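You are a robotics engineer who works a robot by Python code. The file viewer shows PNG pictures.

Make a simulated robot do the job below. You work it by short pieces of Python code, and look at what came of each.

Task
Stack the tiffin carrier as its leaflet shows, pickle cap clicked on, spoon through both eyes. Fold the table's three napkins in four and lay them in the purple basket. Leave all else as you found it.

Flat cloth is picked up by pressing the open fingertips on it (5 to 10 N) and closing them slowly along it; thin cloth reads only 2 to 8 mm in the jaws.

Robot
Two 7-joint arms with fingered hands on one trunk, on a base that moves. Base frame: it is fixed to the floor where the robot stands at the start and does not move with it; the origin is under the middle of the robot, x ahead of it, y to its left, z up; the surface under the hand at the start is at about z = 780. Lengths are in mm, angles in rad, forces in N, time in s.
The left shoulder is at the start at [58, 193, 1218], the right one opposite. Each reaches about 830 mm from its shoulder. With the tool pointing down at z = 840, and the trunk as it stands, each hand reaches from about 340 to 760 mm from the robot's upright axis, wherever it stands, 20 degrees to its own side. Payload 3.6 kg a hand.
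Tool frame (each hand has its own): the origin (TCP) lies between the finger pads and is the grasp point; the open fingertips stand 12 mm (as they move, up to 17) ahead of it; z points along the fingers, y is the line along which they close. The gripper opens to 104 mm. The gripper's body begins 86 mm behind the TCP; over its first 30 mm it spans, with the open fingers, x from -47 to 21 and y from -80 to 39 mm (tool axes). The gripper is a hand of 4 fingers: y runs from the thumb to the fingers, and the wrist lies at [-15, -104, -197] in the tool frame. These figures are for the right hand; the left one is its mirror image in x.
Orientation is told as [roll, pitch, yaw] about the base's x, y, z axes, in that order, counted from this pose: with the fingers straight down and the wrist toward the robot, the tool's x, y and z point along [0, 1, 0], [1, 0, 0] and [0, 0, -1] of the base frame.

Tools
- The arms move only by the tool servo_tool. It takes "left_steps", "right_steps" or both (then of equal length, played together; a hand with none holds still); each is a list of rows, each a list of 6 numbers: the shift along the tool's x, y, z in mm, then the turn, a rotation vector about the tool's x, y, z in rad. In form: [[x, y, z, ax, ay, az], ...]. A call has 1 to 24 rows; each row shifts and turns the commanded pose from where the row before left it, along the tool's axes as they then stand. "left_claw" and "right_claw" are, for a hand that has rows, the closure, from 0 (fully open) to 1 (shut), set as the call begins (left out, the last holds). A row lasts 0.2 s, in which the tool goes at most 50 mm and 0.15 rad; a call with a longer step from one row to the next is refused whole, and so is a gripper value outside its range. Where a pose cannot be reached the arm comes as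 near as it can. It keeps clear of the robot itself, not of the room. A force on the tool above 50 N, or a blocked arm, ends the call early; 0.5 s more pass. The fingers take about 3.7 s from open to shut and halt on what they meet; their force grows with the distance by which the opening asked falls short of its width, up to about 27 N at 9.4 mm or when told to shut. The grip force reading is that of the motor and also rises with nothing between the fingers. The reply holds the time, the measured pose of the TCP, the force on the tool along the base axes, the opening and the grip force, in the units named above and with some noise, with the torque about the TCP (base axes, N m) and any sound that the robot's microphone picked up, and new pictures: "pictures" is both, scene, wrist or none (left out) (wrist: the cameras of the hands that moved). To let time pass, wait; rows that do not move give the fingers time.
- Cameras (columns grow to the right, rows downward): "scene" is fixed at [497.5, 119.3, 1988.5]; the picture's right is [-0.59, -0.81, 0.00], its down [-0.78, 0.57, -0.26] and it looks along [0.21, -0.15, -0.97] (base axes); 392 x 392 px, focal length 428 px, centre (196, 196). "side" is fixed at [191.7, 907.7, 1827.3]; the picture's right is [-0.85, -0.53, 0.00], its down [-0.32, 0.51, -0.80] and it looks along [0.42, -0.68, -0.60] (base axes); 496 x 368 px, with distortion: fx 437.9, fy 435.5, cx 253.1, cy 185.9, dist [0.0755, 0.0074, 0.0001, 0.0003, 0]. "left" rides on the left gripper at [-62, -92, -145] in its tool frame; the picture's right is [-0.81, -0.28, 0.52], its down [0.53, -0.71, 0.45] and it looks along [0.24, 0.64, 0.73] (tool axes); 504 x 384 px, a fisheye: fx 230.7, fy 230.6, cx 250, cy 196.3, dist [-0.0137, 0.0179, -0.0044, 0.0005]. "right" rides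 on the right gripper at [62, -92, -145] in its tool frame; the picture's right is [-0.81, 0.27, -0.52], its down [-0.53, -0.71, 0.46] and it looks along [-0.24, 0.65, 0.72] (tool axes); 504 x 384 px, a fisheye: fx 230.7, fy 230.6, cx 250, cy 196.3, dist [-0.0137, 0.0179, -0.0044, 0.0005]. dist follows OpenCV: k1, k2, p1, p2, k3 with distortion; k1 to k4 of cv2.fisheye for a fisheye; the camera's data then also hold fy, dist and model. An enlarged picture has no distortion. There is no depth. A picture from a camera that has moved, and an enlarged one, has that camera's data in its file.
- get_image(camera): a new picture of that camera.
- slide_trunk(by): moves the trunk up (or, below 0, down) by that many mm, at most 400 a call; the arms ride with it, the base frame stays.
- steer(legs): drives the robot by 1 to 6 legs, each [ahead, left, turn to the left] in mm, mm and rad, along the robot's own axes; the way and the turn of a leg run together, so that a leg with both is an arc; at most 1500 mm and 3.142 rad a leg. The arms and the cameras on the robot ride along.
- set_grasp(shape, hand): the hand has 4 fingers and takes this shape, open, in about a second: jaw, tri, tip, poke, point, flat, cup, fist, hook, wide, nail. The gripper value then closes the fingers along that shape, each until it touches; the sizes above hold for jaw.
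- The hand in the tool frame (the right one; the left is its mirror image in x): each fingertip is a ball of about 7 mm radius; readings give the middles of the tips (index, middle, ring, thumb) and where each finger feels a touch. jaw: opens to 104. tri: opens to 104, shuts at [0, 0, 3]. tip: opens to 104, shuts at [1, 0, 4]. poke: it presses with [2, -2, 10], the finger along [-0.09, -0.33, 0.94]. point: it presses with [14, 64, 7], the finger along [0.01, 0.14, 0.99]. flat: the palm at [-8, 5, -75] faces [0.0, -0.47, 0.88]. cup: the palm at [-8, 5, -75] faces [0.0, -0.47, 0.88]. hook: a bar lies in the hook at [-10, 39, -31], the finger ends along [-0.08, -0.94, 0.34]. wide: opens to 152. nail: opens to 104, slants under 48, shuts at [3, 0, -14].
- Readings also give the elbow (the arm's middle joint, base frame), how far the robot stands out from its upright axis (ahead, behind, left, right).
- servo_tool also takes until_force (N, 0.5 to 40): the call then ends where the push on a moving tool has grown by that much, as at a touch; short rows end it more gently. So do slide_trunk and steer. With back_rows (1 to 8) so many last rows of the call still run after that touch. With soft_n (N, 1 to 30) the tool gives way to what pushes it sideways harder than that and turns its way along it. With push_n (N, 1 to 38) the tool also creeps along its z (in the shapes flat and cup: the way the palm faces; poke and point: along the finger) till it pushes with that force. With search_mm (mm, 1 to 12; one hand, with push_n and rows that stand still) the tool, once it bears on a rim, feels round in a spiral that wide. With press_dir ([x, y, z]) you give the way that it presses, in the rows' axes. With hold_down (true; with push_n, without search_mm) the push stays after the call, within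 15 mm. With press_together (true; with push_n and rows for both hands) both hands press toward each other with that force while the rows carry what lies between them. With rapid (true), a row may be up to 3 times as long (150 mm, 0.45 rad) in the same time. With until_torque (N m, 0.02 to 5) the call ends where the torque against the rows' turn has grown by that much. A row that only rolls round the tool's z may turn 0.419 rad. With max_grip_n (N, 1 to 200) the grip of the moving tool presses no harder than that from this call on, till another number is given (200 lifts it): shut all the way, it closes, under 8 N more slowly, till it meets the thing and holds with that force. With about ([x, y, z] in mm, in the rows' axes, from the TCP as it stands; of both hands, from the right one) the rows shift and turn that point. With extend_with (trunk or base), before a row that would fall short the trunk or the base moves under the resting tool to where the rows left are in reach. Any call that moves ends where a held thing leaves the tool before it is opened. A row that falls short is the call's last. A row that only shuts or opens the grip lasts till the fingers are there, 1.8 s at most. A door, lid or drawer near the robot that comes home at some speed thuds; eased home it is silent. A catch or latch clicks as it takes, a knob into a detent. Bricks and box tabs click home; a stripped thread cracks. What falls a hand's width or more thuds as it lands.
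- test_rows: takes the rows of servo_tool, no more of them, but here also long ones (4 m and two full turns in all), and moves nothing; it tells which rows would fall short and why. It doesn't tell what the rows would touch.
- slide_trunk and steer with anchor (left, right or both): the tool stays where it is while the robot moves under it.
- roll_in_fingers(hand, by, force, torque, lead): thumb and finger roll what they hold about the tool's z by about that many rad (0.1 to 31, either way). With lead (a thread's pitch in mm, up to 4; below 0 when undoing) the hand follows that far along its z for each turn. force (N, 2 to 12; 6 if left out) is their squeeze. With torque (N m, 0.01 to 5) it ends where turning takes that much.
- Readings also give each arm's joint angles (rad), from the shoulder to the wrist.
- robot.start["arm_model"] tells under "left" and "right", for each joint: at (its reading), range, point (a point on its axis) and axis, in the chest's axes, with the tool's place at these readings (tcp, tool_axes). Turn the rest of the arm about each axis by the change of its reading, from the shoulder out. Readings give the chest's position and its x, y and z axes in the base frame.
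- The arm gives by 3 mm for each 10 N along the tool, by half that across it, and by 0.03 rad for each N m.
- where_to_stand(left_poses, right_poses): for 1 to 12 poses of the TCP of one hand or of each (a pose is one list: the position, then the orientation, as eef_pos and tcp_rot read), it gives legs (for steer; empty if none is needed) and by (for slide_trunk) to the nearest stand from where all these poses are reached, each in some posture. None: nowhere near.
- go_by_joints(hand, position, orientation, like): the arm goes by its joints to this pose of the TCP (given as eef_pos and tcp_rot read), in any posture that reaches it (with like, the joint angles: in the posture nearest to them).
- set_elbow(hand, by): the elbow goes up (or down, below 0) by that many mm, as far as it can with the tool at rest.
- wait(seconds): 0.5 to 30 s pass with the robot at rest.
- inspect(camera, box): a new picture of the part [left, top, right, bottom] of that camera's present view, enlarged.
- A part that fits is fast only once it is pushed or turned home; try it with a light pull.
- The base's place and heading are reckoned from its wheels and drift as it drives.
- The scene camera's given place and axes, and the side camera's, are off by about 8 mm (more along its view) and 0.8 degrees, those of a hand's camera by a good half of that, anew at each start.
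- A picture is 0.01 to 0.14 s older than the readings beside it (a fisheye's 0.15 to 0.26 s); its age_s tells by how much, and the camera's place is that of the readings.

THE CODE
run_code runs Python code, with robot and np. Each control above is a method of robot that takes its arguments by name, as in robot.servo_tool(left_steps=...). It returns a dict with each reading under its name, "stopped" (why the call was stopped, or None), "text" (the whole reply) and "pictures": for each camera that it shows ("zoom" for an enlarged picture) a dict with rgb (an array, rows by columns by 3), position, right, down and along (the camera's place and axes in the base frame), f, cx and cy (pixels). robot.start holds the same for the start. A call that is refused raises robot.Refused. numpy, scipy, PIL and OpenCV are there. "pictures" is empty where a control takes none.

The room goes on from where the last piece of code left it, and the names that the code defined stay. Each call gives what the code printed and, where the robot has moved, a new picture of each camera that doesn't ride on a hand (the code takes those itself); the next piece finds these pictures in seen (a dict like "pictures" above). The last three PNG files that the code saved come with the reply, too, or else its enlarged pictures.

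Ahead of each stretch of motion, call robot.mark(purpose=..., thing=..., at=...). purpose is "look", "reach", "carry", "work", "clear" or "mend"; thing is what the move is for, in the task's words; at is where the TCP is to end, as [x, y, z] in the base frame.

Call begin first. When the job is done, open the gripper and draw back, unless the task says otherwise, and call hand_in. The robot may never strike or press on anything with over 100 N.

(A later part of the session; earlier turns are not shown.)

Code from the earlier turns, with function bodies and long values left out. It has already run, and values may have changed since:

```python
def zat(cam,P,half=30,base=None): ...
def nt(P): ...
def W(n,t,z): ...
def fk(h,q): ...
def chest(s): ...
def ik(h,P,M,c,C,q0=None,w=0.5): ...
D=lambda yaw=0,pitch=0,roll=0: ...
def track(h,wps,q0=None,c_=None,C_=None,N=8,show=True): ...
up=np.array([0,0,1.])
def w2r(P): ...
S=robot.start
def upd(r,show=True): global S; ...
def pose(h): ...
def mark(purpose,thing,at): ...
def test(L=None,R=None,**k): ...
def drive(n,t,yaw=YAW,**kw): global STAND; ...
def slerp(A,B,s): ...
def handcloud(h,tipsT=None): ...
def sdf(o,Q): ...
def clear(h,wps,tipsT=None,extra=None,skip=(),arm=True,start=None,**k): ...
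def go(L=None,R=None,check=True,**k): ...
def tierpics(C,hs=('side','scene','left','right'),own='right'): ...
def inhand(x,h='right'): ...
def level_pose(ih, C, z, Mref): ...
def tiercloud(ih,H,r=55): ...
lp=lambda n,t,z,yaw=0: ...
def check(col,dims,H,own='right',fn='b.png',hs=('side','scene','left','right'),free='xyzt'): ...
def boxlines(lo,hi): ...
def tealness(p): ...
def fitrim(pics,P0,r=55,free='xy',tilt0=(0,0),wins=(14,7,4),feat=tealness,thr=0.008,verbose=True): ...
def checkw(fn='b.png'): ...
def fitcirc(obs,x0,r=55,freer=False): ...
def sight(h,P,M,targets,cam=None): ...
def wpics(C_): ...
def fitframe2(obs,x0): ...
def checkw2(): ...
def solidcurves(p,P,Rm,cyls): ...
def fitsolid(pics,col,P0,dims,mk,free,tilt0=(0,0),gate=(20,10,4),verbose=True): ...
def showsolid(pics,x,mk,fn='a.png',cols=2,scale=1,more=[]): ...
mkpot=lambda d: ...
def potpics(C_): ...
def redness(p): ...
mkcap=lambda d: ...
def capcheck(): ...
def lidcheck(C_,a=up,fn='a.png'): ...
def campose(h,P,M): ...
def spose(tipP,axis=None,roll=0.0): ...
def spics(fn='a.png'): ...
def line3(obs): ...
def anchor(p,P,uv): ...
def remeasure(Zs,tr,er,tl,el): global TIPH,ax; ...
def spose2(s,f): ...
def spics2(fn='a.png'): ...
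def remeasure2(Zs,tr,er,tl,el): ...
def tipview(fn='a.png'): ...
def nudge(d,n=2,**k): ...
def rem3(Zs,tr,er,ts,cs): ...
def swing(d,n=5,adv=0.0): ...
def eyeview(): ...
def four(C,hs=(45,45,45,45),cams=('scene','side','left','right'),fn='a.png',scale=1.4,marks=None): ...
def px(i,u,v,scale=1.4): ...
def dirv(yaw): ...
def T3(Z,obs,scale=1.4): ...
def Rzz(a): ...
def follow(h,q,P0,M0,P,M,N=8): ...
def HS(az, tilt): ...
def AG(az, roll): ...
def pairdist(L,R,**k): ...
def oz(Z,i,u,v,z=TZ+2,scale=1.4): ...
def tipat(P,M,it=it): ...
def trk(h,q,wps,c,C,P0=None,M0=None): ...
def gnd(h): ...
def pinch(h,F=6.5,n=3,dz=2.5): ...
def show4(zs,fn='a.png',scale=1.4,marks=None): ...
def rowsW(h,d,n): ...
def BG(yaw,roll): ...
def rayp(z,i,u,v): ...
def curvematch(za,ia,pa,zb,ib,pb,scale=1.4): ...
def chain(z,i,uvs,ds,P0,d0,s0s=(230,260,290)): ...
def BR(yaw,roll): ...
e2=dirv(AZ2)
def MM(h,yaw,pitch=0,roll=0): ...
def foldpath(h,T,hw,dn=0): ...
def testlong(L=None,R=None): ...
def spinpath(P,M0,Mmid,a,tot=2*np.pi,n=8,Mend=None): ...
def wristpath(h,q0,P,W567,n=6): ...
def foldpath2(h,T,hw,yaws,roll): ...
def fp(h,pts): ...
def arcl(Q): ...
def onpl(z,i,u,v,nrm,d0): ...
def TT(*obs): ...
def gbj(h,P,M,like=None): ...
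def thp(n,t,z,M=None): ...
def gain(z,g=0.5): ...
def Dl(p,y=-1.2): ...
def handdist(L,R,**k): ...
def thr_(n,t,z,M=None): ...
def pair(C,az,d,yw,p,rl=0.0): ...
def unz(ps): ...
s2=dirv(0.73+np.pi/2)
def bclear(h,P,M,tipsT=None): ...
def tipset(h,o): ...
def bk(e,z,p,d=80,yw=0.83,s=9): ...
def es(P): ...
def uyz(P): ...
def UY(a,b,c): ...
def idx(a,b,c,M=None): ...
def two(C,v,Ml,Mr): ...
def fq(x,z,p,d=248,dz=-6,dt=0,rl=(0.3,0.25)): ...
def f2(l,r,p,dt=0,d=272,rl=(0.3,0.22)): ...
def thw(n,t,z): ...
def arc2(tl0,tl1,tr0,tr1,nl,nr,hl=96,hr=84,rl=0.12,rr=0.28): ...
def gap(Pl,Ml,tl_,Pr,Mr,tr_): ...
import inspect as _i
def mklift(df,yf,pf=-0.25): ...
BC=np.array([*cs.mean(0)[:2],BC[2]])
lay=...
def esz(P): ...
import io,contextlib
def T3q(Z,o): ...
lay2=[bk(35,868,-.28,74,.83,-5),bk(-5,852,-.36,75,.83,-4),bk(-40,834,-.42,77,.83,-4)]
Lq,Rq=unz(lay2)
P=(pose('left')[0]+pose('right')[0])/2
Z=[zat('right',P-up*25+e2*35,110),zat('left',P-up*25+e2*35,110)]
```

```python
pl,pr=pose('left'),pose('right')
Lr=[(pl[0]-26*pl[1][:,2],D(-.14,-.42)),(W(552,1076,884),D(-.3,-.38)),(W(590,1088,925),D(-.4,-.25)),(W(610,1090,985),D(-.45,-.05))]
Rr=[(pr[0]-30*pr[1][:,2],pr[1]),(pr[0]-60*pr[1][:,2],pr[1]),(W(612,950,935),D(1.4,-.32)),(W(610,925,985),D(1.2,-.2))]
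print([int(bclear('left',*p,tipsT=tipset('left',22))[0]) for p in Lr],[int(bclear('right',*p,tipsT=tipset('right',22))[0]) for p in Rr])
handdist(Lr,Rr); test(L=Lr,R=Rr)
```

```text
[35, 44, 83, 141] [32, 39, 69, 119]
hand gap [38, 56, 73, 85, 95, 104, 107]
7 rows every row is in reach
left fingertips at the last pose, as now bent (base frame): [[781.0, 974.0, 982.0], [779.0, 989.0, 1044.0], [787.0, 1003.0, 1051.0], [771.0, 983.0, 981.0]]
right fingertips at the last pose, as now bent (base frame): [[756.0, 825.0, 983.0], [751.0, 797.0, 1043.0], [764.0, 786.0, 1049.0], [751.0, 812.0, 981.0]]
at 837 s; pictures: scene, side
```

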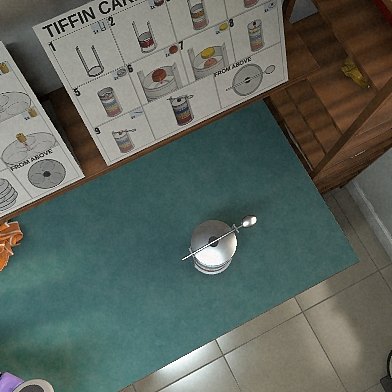

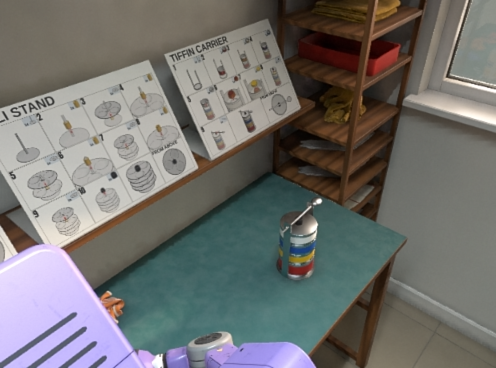

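```python
mark('clear','red napkin',Lr[-1][0])
r=robot.servo_tool(left_steps=[[0]*6]*5,right_steps=[[0]*6]*5,left_claw=1-22/104,right_claw=1-22/104); upd(r)
print(S['left_fingertips'],S['right_fingertips'])
P=(pose('left')[0]+pose('right')[0])/2
Z=[zat('right',P-up*15+e2*10,90),zat('left',P-up*15+e2*10,90)]
show4([gain(z,0.75) for z in Z])
```

```text
left nt [ 550.1 1054.5  833.9] rpy [-0.007, -0.424, -0.097] F [-0.6  0.2  0.1] T [-0.05, -0.04, -0.03] open 21.2 g 0.0 q [1.09, 1.15, -1.7, 2.33, -0.56, -1.17, 1.78] el [ 335.5 1340.2 1095. ]
right nt [601.  997.2 834.7] rpy [0.005, -0.419, 1.555] F [0.1 0.1 0.3] T [-0.05, 0.02, 0.0] open 24.0 g 0.1 q [1.19, 0.37, -1.22, 1.47, -1.46, 0.7, 2.14] el [ 442.5  591.8 1011. ]
t 839.2 stopped: None [('left_mean force', [-0.18, -0.26, 0.22]), ('right_mean force', [-0.18, 0.66, 0.21]), ("left joints allow a turn about the tool's z of", [1.396, -2.094]), ("right joints allow a turn about the tool's z of", [0.175, -4.712])]
[[-0.5, 17.6, 5.0], [8.8, -4.2, -46.2], [25.2, -6.9, -54.7], [-0.3, -18.8, 3.1]] [[-0.6, 18.4, 3.6], [-9.2, -3.6, -47.0], [-24.8, -7.6, -55.1], [-0.2, -20.6, 1.3]]
at 839 s; pictures: scene, side, a.png
```

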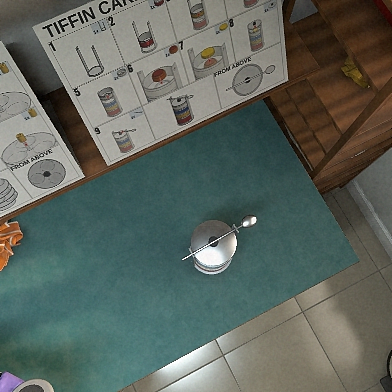

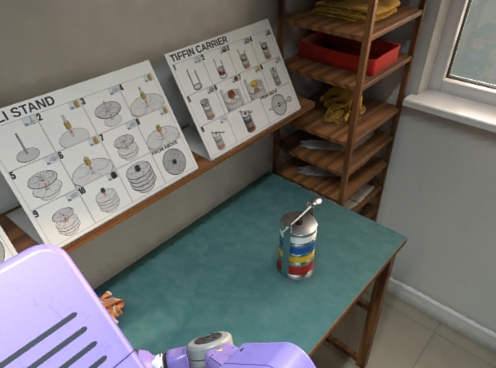

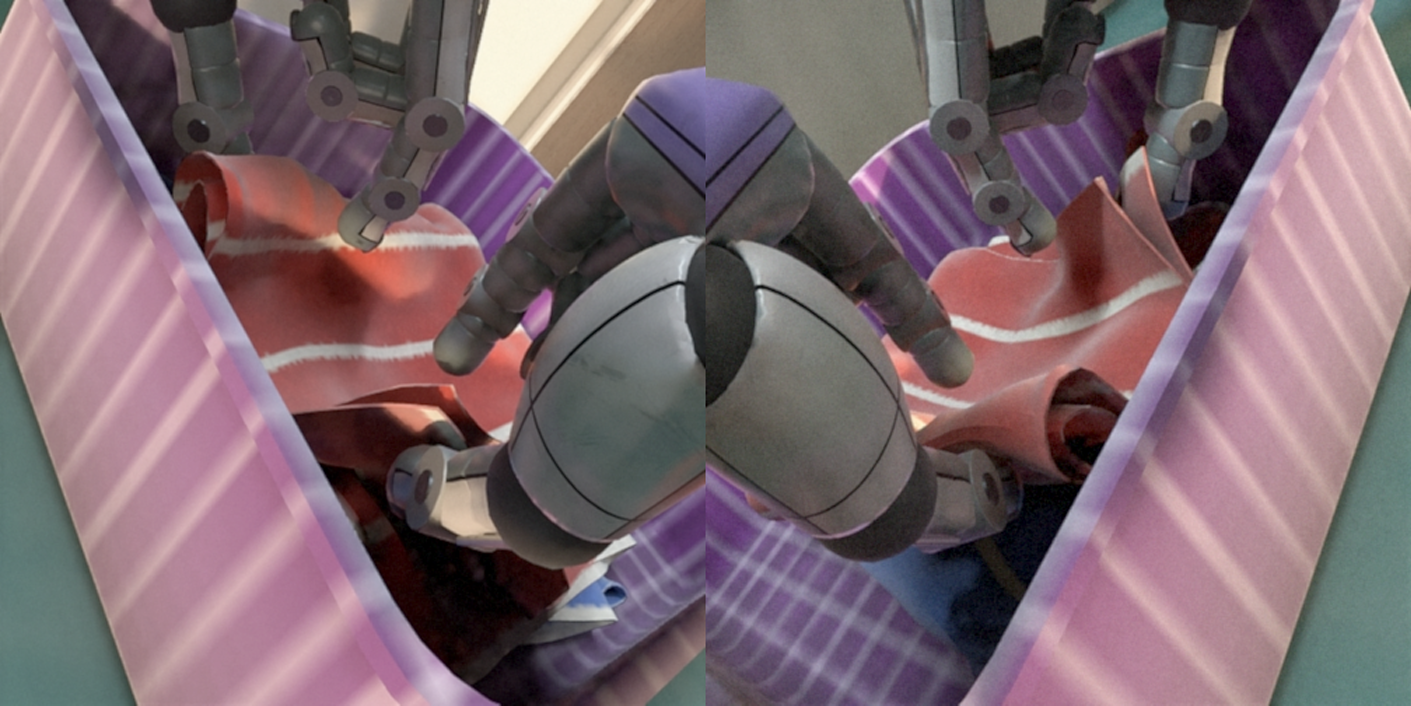

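```python
go(L=Lr,R=Rr,v=18)
P=np.array([*BC[:2],810])
Z=[zat('right',P,130),zat('left',P,130)]
show4([gain(z,0.75) for z in Z])
```

```text
left nt [ 609.5 1089.3  985. ] rpy [-0.0, -0.049, -0.444] F [-0.4 -0.2  0.3] T [0.01, -0.03, 0.02] open 21.2 g 0.0 q [1.76, 1.34, -1.48, 2.27, 1.06, -0.92, 0.64] el [ 340.  1364.1 1199. ]
right nt [609.8 923.9 984.7] rpy [-0.004, -0.202, 1.206] F [ 0.1 -0.1  0.4] T [-0.02, 0.03, 0.0] open 24.0 g 0.1 q [1.13, 0.39, -0.73, 2.0, -2.11, 1.33, 3.0] el [ 434.4  578.4 1010. ]
t 842.0 stopped: None [("left joints allow a turn about the tool's z of", [3.491, -2.269]), ("right joints allow a turn about the tool's z of", [0.349, -6.283])]
at 842 s; pictures: scene, side, a.png
```

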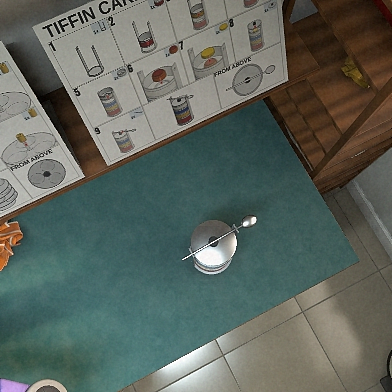

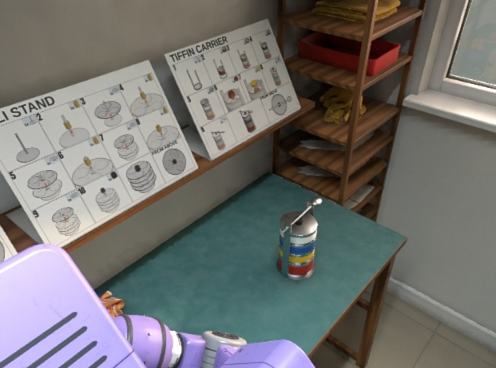

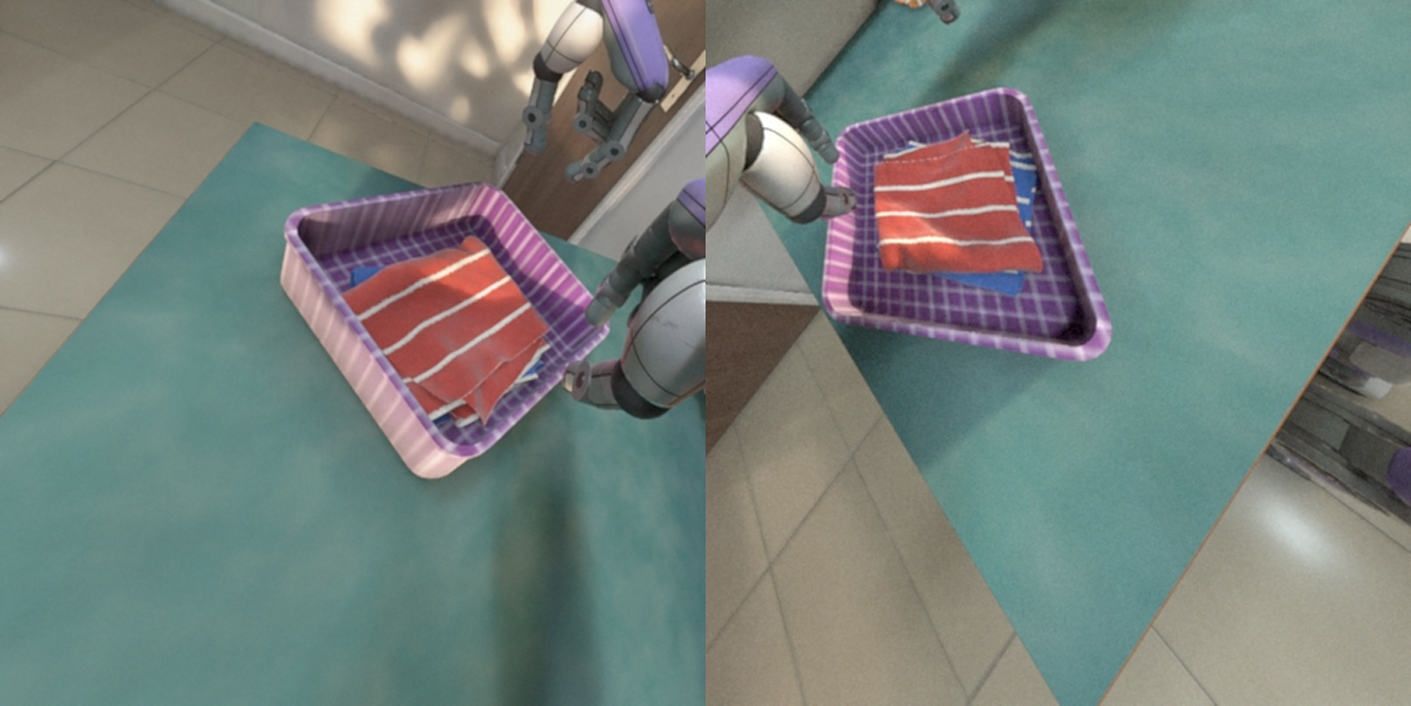

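```python
P=np.array([*BC[:2],810])
Z=[zat('right',P-s2*55-e2*10,60),zat('left',P-s2*50,70),zat('right',P,85),zat('left',P,85)]
show4([gain(z,0.75) for z in Z])
```

```text
at 842 s; pictures: a.png
```

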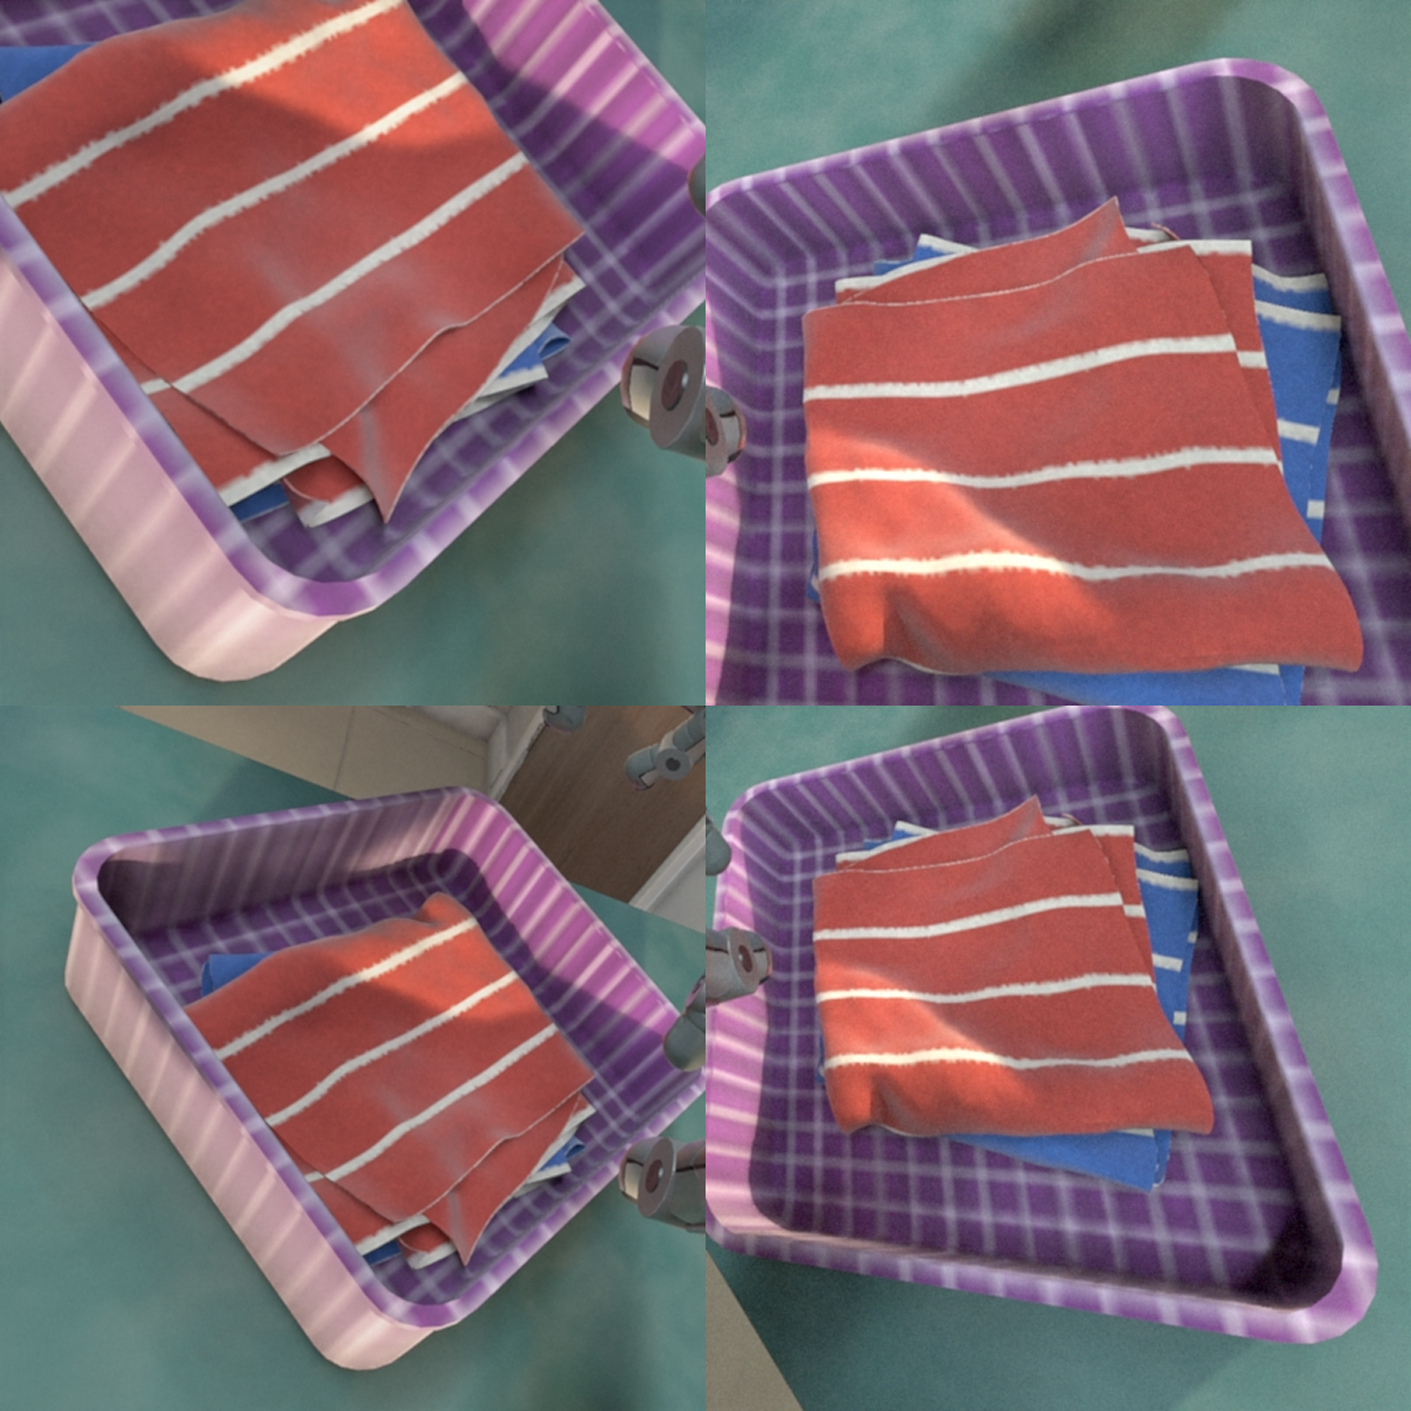

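```python
c1=T3q(Z,{0:(285,455),1:(1190,246)})
c2=T3q(Z,{0:(388,522),1:(1116,198)})
c3=T3q(Z,{0:(218,507),1:(1250,241)})
c4=T3q(Z,{0:(307,527),1:(1168,233)})
c5=T3q(Z,{0:(583,233),1:(804,313)})
c6=T3q(Z,{0:(585,283),1:(836,281)})
for u,v in [(850,672),(1360,668)]: print(esz(oz(Z,1,u,v,808)))
Z2=[zat('right',c4,22),zat('left',c4,25)]
show4([gain(z,0.75) for z in Z2])
```

```text
[-67. -69. 807.] [598.8 959.1 806.5] [1.5, 1.5]
[ -47. -102.  792.] [635.8 948.6 791.8] [1.0, 1.0]
[-86. -70. 800.] [585.2 946.3 800.5] [0.6, 0.6]
[-61. -88. 782.] [615.7 949.3 781.9] [0.9, 0.9]
[ 83. -70. 799.] [ 710.8 1058.6  798.7] [0.3, 0.3]
[ 69. -85. 796.] [ 710.5 1038.6  796. ] [0.3, 0.3]
[ 61.  70. 808.]
[-83.  63. 808.]
at 842 s; pictures: a.png
```

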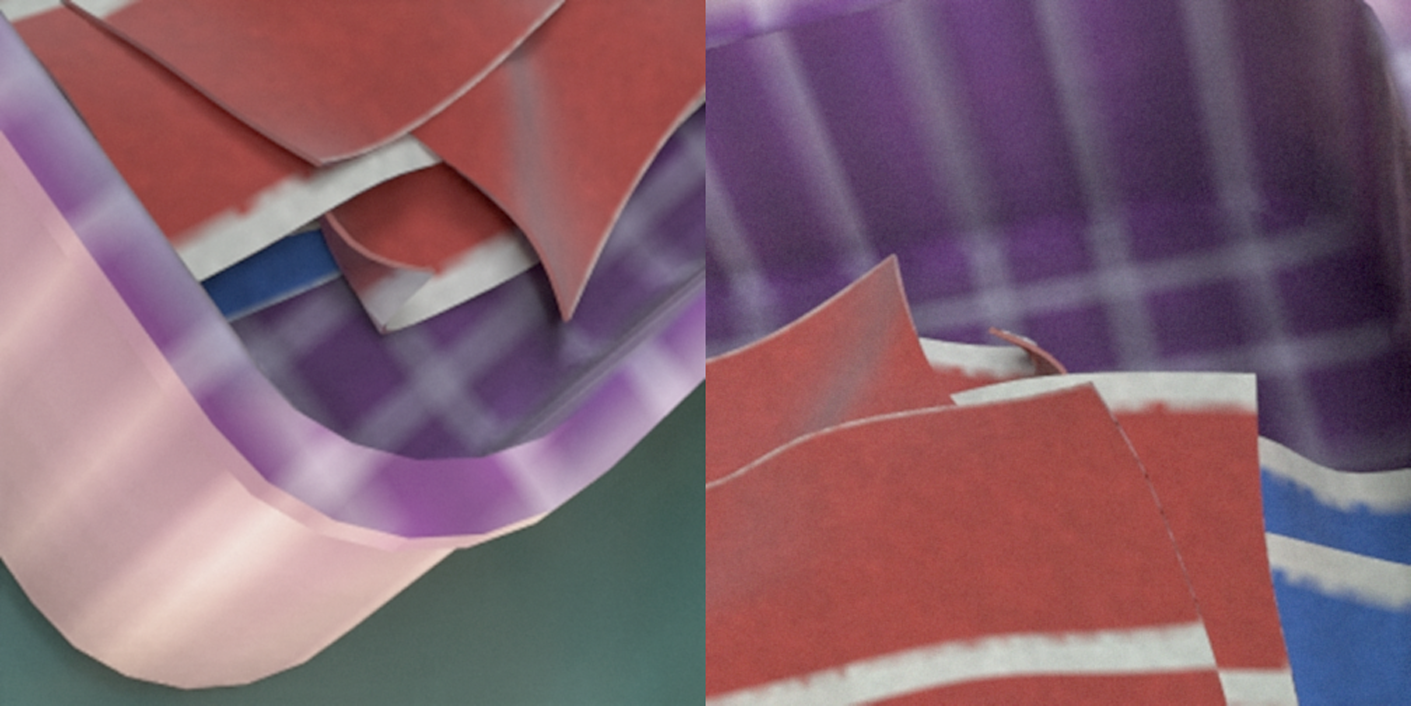

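```python
PO=W(900,675,795)
Z=[zat('left',PO,55),zat('scene',PO,55),zat('side',PO,60)]
try:
    Z.append(zat('right',PO,100))
except Exception as e: print(e)
show4([gain(z,0.75) for z in Z])
print(nt(Z[0]['position']))
```

```text
[ 487.2 1076.3 1134.3]
at 842 s; pictures: a.png
```

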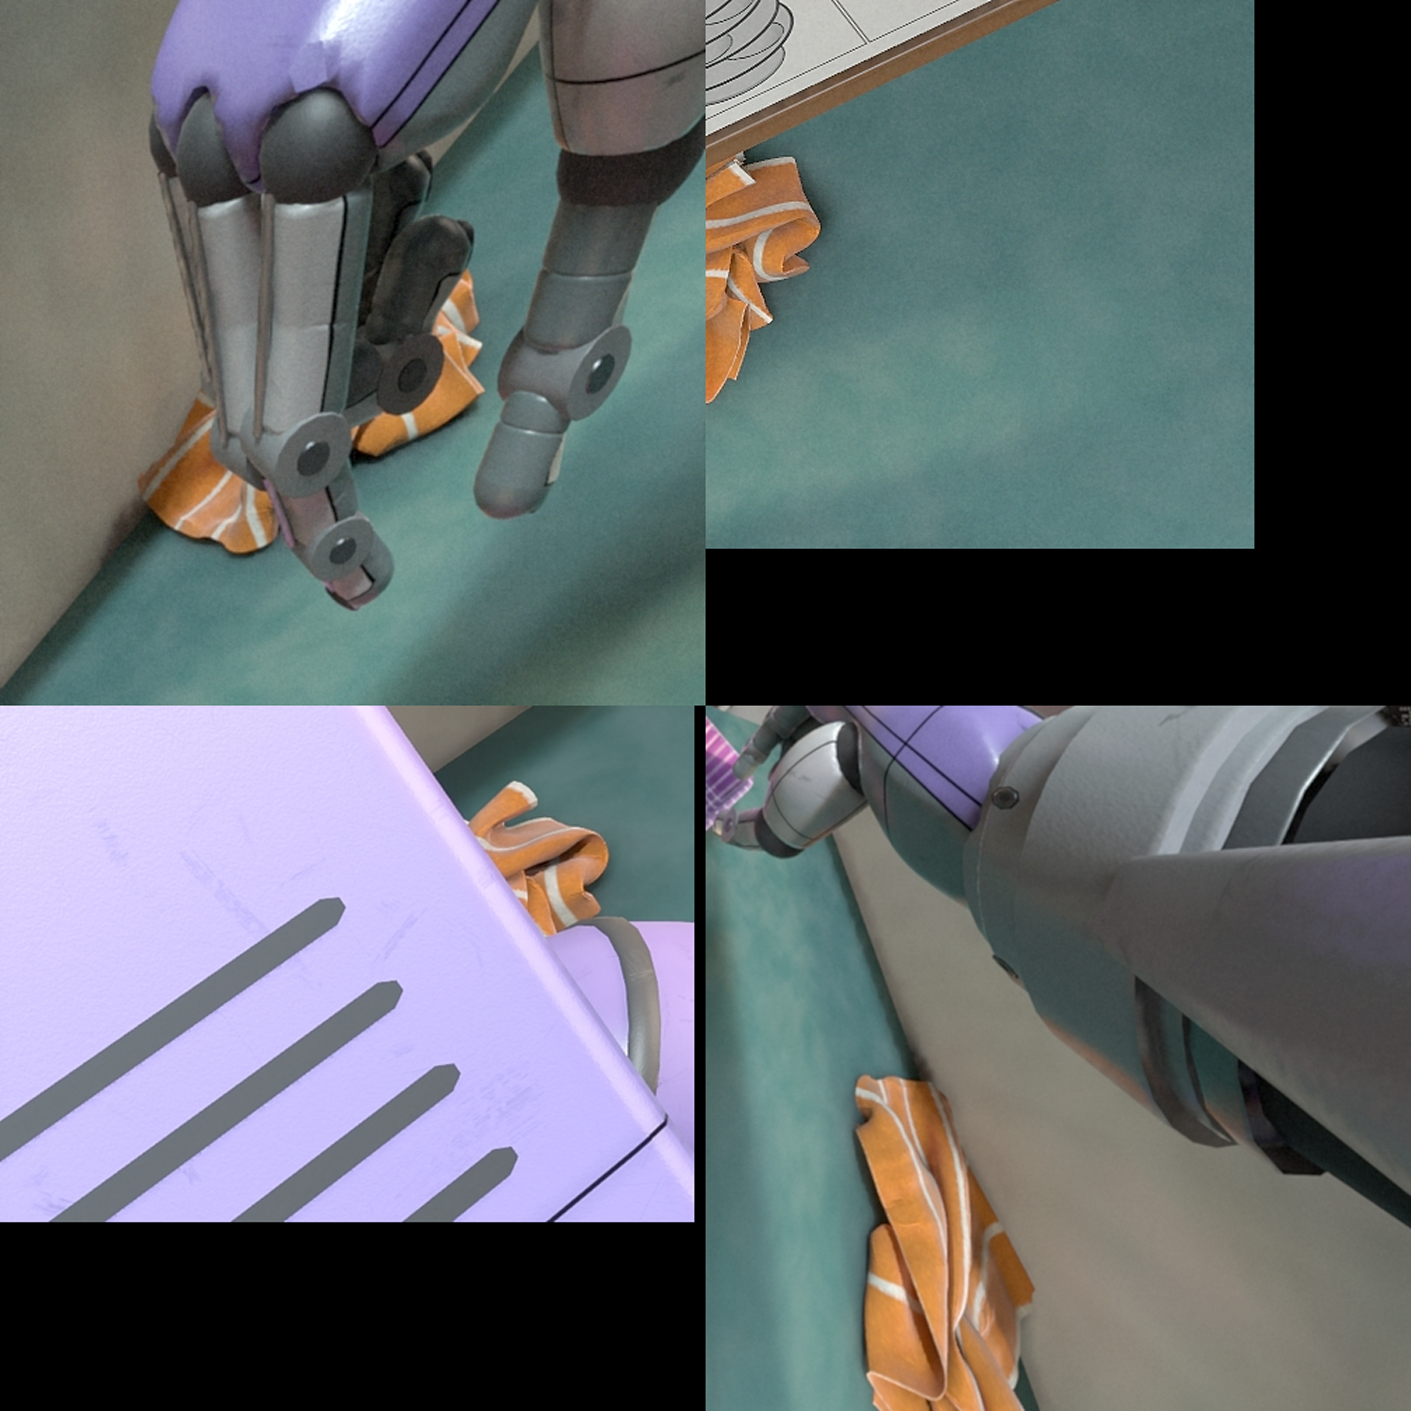

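```python
print(T3(Z,{0:(483,392),3:(872,1374)}))
print(T3(Z,{0:(483,392),1:(735,380)}))
print(T3(Z,{1:(735,380),3:(872,1374)}))
for i,u,v in [(1,735,380),(1,712,402),(1,772,321),(1,808,266),(1,793,157),(0,483,392),(0,482,345)]: print(nt(oz(Z,i,u,v,785)))
Zb=[zat('right',W(850,650,790),55),zat('scene',W(850,620,790),28),zat('left',W(830,640,790),25)]
show4([gain(z,0.8) for z in Zb])
```

```text
[804.7 629.2 785.3] [2.6, 2.6]
[889.7 501.9 785.3]
[808.2 625.7 780.9] [2.5, 2.5]
[892.6 497.9 780.9]
[810.3 626.3 782.9] [0.2, 0.2]
[894.8 498.2 782.9]
[809.5 625.4 785. ]
[803.9 641.2 785. ]
[830.9 595.1 785. ]
[850.8 565.8 785. ]
[913.4 550.7 785. ]
[801.5 631.2 785. ]
[824.7 593.7 785. ]
at 842 s; pictures: a.png
```

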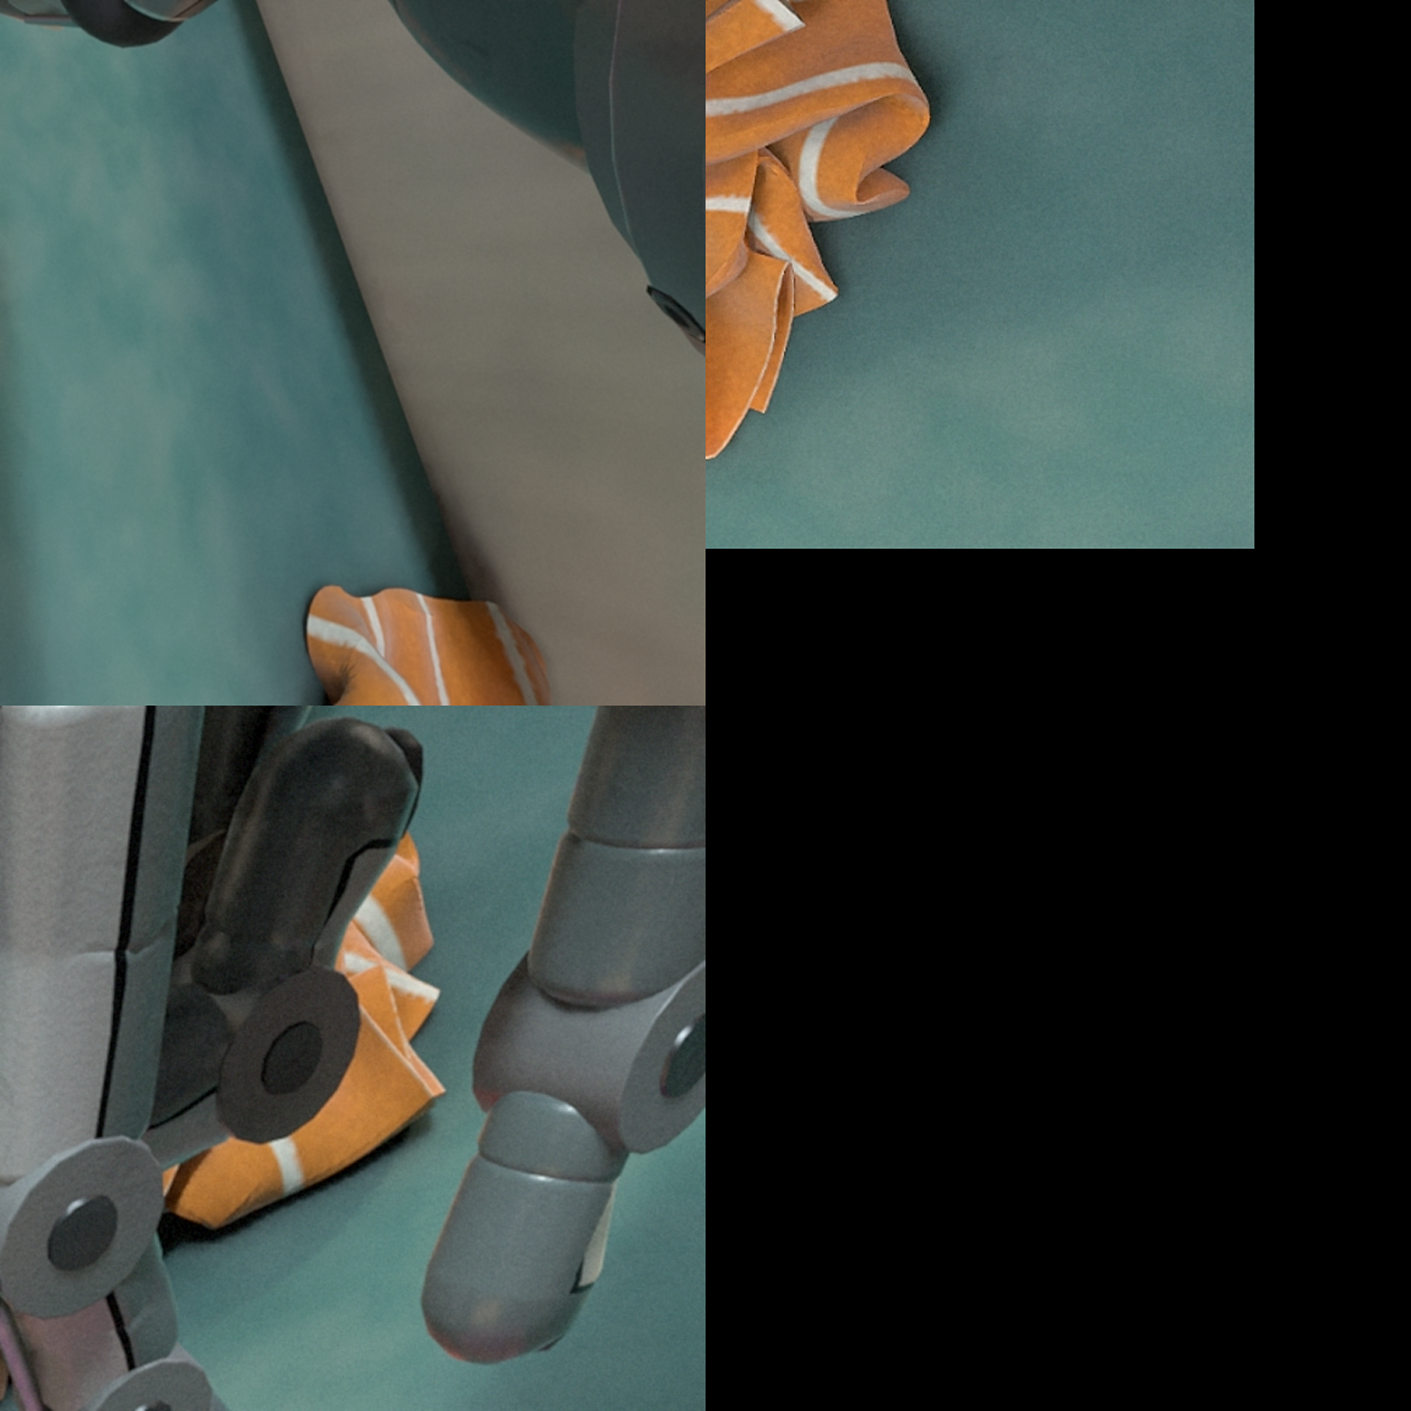

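```python
mark('reach','orange napkin',W(810,630,880))
drive(152,690)
print(S['stands out'])
Lq=[(W(735,765,900),D(-0.3,-0.15))]; Rq=[(W(735,575,900),D(0.3,-0.15))]
test(L=Lq,R=Rq); clear('left',Lq); clear('right',Rq); handdist(Lq,Rq)
```

```text
left nt [596.  905.3 985.2] rpy [0.002, -0.049, -0.439] F [-0.6 -0.2  0.1] T [-0.02, -0.08, 0.03] open 21.2 g 0.1 q [1.76, 1.34, -1.48, 2.27, 1.05, -0.92, 0.65] el [ 321.4 1179.3 1199. ]
right nt [597.2 740.1 984.4] rpy [-0.003, -0.202, 1.214] F [0.1 0.  0.2] T [-0.02, 0.02, 0.0] open 24.0 g 0.1 q [1.13, 0.39, -0.73, 2.0, -2.11, 1.33, 3.0] el [ 420.9  393.3 1010. ]
t 844.6 stopped: None []
base [149.6 694.    0. ] [259.6, 663.0, -0.17] [500.0, 260.0, 560.0, 370.0]
[500.0, 260.0, 560.0, 370.0]
10 rows right hand would fall short: row 10 (row 10: joint 5, 7 at its end (1 is at the shoulder); short by 7.0 mm and 0.052 rad; another posture of the arm reaches the last pose; with extend_with the robot looks for a place from which the rows are in reach)
left fingertips at the last pose, as now bent (base frame): [[865.0, 628.0, 899.0], [843.0, 649.0, 946.0], [847.0, 665.0, 953.0], [833.0, 644.0, 894.0]]
right fingertips at the last pose, as now bent (base frame): [[836.0, 451.0, 899.0], [807.0, 438.0, 946.0], [805.0, 422.0, 954.0], [798.0, 446.0, 896.0]]
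left 7 rows; clearances {} max q4 2.25 ikerr 0.0
right 10 rows; clearances {} max q4 2.0 ikerr 6.1
hand gap [111, 115, 119, 124, 129, 134, 125, 111, 98, 93]
at 845 s; pictures: scene, side
```

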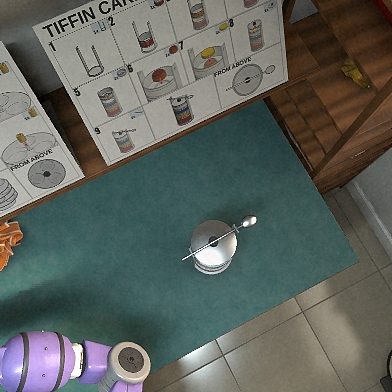

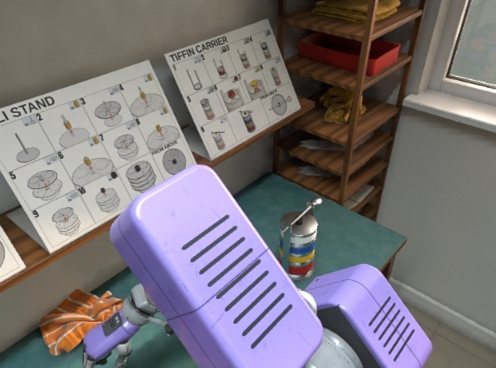

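```python
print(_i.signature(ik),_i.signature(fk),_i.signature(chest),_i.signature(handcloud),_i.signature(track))
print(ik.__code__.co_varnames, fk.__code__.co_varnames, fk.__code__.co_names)
print([ (j['range']) for j in robot.start['arm_model']['right']['joints']] if 'joints' in robot.start['arm_model']['right'] else robot.start['arm_model']['right'])
```

```text
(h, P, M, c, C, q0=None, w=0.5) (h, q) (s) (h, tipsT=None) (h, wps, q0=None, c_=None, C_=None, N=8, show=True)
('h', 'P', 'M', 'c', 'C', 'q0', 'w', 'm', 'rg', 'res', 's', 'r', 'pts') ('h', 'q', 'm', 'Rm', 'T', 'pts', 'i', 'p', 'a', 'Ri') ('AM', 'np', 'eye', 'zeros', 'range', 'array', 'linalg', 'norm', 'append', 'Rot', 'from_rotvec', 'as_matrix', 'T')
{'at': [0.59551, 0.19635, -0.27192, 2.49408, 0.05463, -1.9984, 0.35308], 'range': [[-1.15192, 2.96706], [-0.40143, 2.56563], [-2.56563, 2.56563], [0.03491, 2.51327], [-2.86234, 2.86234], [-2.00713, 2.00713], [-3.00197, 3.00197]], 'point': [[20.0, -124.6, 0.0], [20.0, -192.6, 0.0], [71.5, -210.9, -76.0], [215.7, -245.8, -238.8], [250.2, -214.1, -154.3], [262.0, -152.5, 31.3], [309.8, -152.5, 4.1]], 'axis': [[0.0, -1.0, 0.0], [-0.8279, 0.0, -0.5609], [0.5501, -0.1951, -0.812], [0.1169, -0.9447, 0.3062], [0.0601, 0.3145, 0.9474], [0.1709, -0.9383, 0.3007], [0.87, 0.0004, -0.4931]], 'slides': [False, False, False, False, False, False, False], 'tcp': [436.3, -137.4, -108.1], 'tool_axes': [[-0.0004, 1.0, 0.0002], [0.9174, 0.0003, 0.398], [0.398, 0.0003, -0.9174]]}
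at 845 s; pictures: none, as the robot has not moved
```

```python
c,C=chest(S)
print(c,C)
print([type(x) for x in fk('right',np.array(S['right_joint angles']))])
o=fk('right',np.array(S['right_joint angles'])); print(o)
qn=np.array([1.4,0.9,-1.3,1.7,0.9,-0.6,0.0])
o2=ik('right',W(660,560,960),D(0.3,-0.15),c,C,q0=qn); print(o2)
print(pose('right'))
```

```text
[ 297.8  653.9 1226. ] [[ 0.9  0.2  0.4]
 [-0.2  1.  -0.1]
 [-0.4  0.   0.9]]
[<class 'numpy.ndarray'>, <class 'numpy.ndarray'>, <class 'numpy.ndarray'>]
(array([471. ,  48.7, -58.2]), array([[-0.9,  0.2,  0.5],
       [ 0.3,  0.9,  0.2],
       [-0.4,  0.3, -0.9]]), array([[  20. , -124.6,    0. ],
       [  20. , -192.6,    0. ],
       [  98.2, -228.5,  -36.8],
       [ 296.7, -294.1, -106.2],
       [ 339.5, -230.4,  -47.5],
       [ 369. ,  -89.4,   85.2],
       [ 396.9,  -50.7,   57.7]]))
(array([ 1.4,  0.9, -1.1,  2.2,  0.6, -1.2,  0.9]), np.float64(0.0013833222775598416), np.float64(5.804599501765915e-06), array([[ 295.1,  528. , 1218. ],
       [ 283.7,  461. , 1217.9],
       [ 316.5,  379.9, 1184.5],
       [ 419.9,  202.5, 1104.9],
       [ 495.7,  262.2, 1109.4],
       [ 607.2,  420.5, 1139.4],
       [ 646. ,  426.3, 1100.9]]))
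(array([701.1, 642.5, 984.4]), array([[-0.9,  0.5,  0.1],
       [ 0.5,  0.9,  0.2],
       [-0. ,  0.2, -1. ]]))
at 845 s; pictures: none, as the robot has not moved
```

```python
q0=np.array(S['right_joint angles'])
for tgtP in [W(660,560,960),W(700,560,930)]:
    q1=ik('right',tgtP,D(0.3,-0.15),c,C,q0=qn)[0]; print(q1)
    for s in np.linspace(0,1,9):
        T,Rm,pts=fk('right',q0+(q1-q0)*s)
        print(nt(c+C@T), nt(c+C@pts[3]), nt(c+C@pts[6]))
```

```text
[ 1.4  0.9 -1.1  2.2  0.6 -1.2  0.9]
[606.3 732.5 984.9] [ 421.2  393.  1010.1] [ 582.8  633.5 1120.7]
[ 575.2  775.7 1035.7] [ 421.2  374.7 1020.4] [ 571.   637.1 1133.8]
[ 559.5  795.2 1100. ] [ 419.9  356.8 1031.4] [ 564.   632.8 1149.1]
[ 573.7  791.1 1160. ] [ 417.4  339.5 1042.9] [ 565.   621.6 1162.2]
[ 617.7  767.3 1193.3] [ 413.5  322.7 1054.8] [ 573.3  605.5 1167.9]
[ 674.4  728.8 1182.3] [ 408.4  306.6 1067.1] [ 584.5  586.1 1162.7]
[ 715.3  679.4 1125.2] [ 401.9  291.3 1079.6] [ 592.   564.7 1146.6]
[ 714.   622.1 1040.4] [ 394.1  276.7 1092.2] [ 589.9  541.8 1123.8]
[660. 560. 960.] [ 384.9  263.  1104.9] [ 575.1  518.  1100.9]
[ 1.3  0.8 -1.1  2.   0.6 -1.1  0.8]
[606.3 732.5 984.9] [ 421.2  393.  1010.1] [ 582.8  633.5 1120.7]
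[ 579.1  775.6 1028.8] [ 421.5  377.7 1018.9] [ 575.7  638.5 1128.8]
[ 569.8  796.8 1086.6] [ 420.9  362.7 1028.2] [ 574.   635.5 1139.5]
[ 591.2  794.7 1140.7] [ 419.4  348.  1037.9] [ 580.4  625.4 1148.2]
[ 641.5  771.6 1168.8] [ 416.9  333.6 1047.8] [ 594.   609.7 1149.9]
[ 702.9  731.4 1154.2] [ 413.5  319.7 1058.1] [ 610.1  589.8 1141.1]
[ 747.3  679.  1095.7] [ 409.1  306.2 1068.5] [ 622.3  567.1 1122. ]
[ 749.5  619.9 1010.7] [ 403.7  293.3 1079.1] [ 624.9  542.8 1096.4]
[700. 560. 930.] [ 397.3  280.9 1089.7] [ 615.1  518.  1070.9]
at 845 s; pictures: none, as the robot has not moved
```

```python
q1=ik('right',W(630,570,960),D(0.3,-0.15),c,C,q0=qn)[0]; print(q1)
mark('reach','orange napkin',W(735,575,900))
try:
    gbj('right',W(630,570,960),D(0.3,-0.15),like=[float(x) for x in q1])
except robot.Refused as e: print('refused',e)
Lq=[(W(735,765,900),D(-0.3,-0.15))]; Rq=[(W(735,575,900),D(0.3,-0.15))]
test(L=Lq,R=Rq); clear('left',Lq); clear('right',Rq); handdist(Lq,Rq)
```

```text
[ 1.3  0.9 -1.1  2.3  0.6 -1.2  0.9]
right nt [630.6 569.8 959.9] rpy [0.003, -0.152, 0.298] F [-0.1 -0.   0.3] T [-0.01, 0.01, -0.02] open 24.0 g 0.1 q [1.27, 0.93, -1.04, 2.25, 0.59, -1.24, 0.92] el [ 373.2  260.7 1094. ]
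t 848.4 stopped: None []
7 rows every row is in reach
left fingertips at the last pose, as now bent (base frame): [[865.0, 627.0, 899.0], [843.0, 649.0, 946.0], [847.0, 665.0, 954.0], [833.0, 644.0, 894.0]]
right fingertips at the last pose, as now bent (base frame): [[836.0, 451.0, 899.0], [807.0, 438.0, 946.0], [805.0, 422.0, 954.0], [797.0, 446.0, 895.0]]
left 7 rows; clearances {} max q4 2.25 ikerr 0.0
right 5 rows; clearances {} max q4 2.21 ikerr 0.0
hand gap [245, 217, 188, 160, 131, 103, 93]
at 848 s; pictures: scene, side
```

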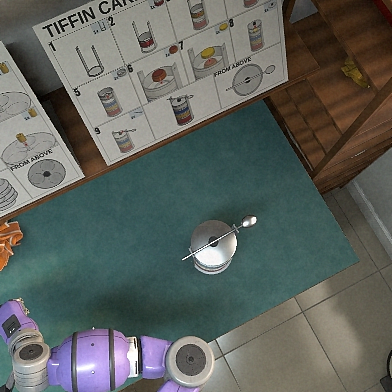

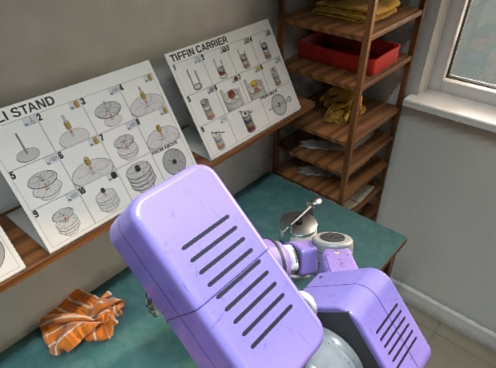

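```python
Lq=[(W(750,770,885),D(-0.15,-0.15))]; Rq=[(W(750,570,885),D(0.15,-0.15))]
mark('reach','orange napkin',Rq[0][0])
go(L=Lq,R=Rq,v=30,lc=0.65,rc=0.65)
PO=W(890,670,795)
Z=[zat('left',PO,85),zat('right',PO,85),zat('side',PO,55),zat('scene',W(860,600,790),40)]
show4([gain(z,0.8) for z in Z])
```

```text
left nt [750.  769.7 885.2] rpy [-0.002, -0.15, -0.145] F [-0.3 -0.   0. ] T [-0.03, -0.04, -0.01] open 34.0 g 0.1 q [1.57, 0.61, -1.49, 1.66, 0.5, -1.02, 1.17] el [ 471.8 1034.1 1111. ]
right nt [749.6 569.8 884.6] rpy [-0.007, -0.148, 0.155] F [-0.   0.1  0.3] T [-0.01, 0.03, -0.01] open 34.5 g 0.1 q [1.29, 0.66, -1.1, 1.69, 0.47, -1.06, 0.86] el [ 420.1  325.4 1061. ]
t 850.9 stopped: None [("left joints allow a turn about the tool's z of", [0.698, -2.094]), ("right joints allow a turn about the tool's z of", [2.269, -2.094])]
at 851 s; pictures: scene, side, a.png
```

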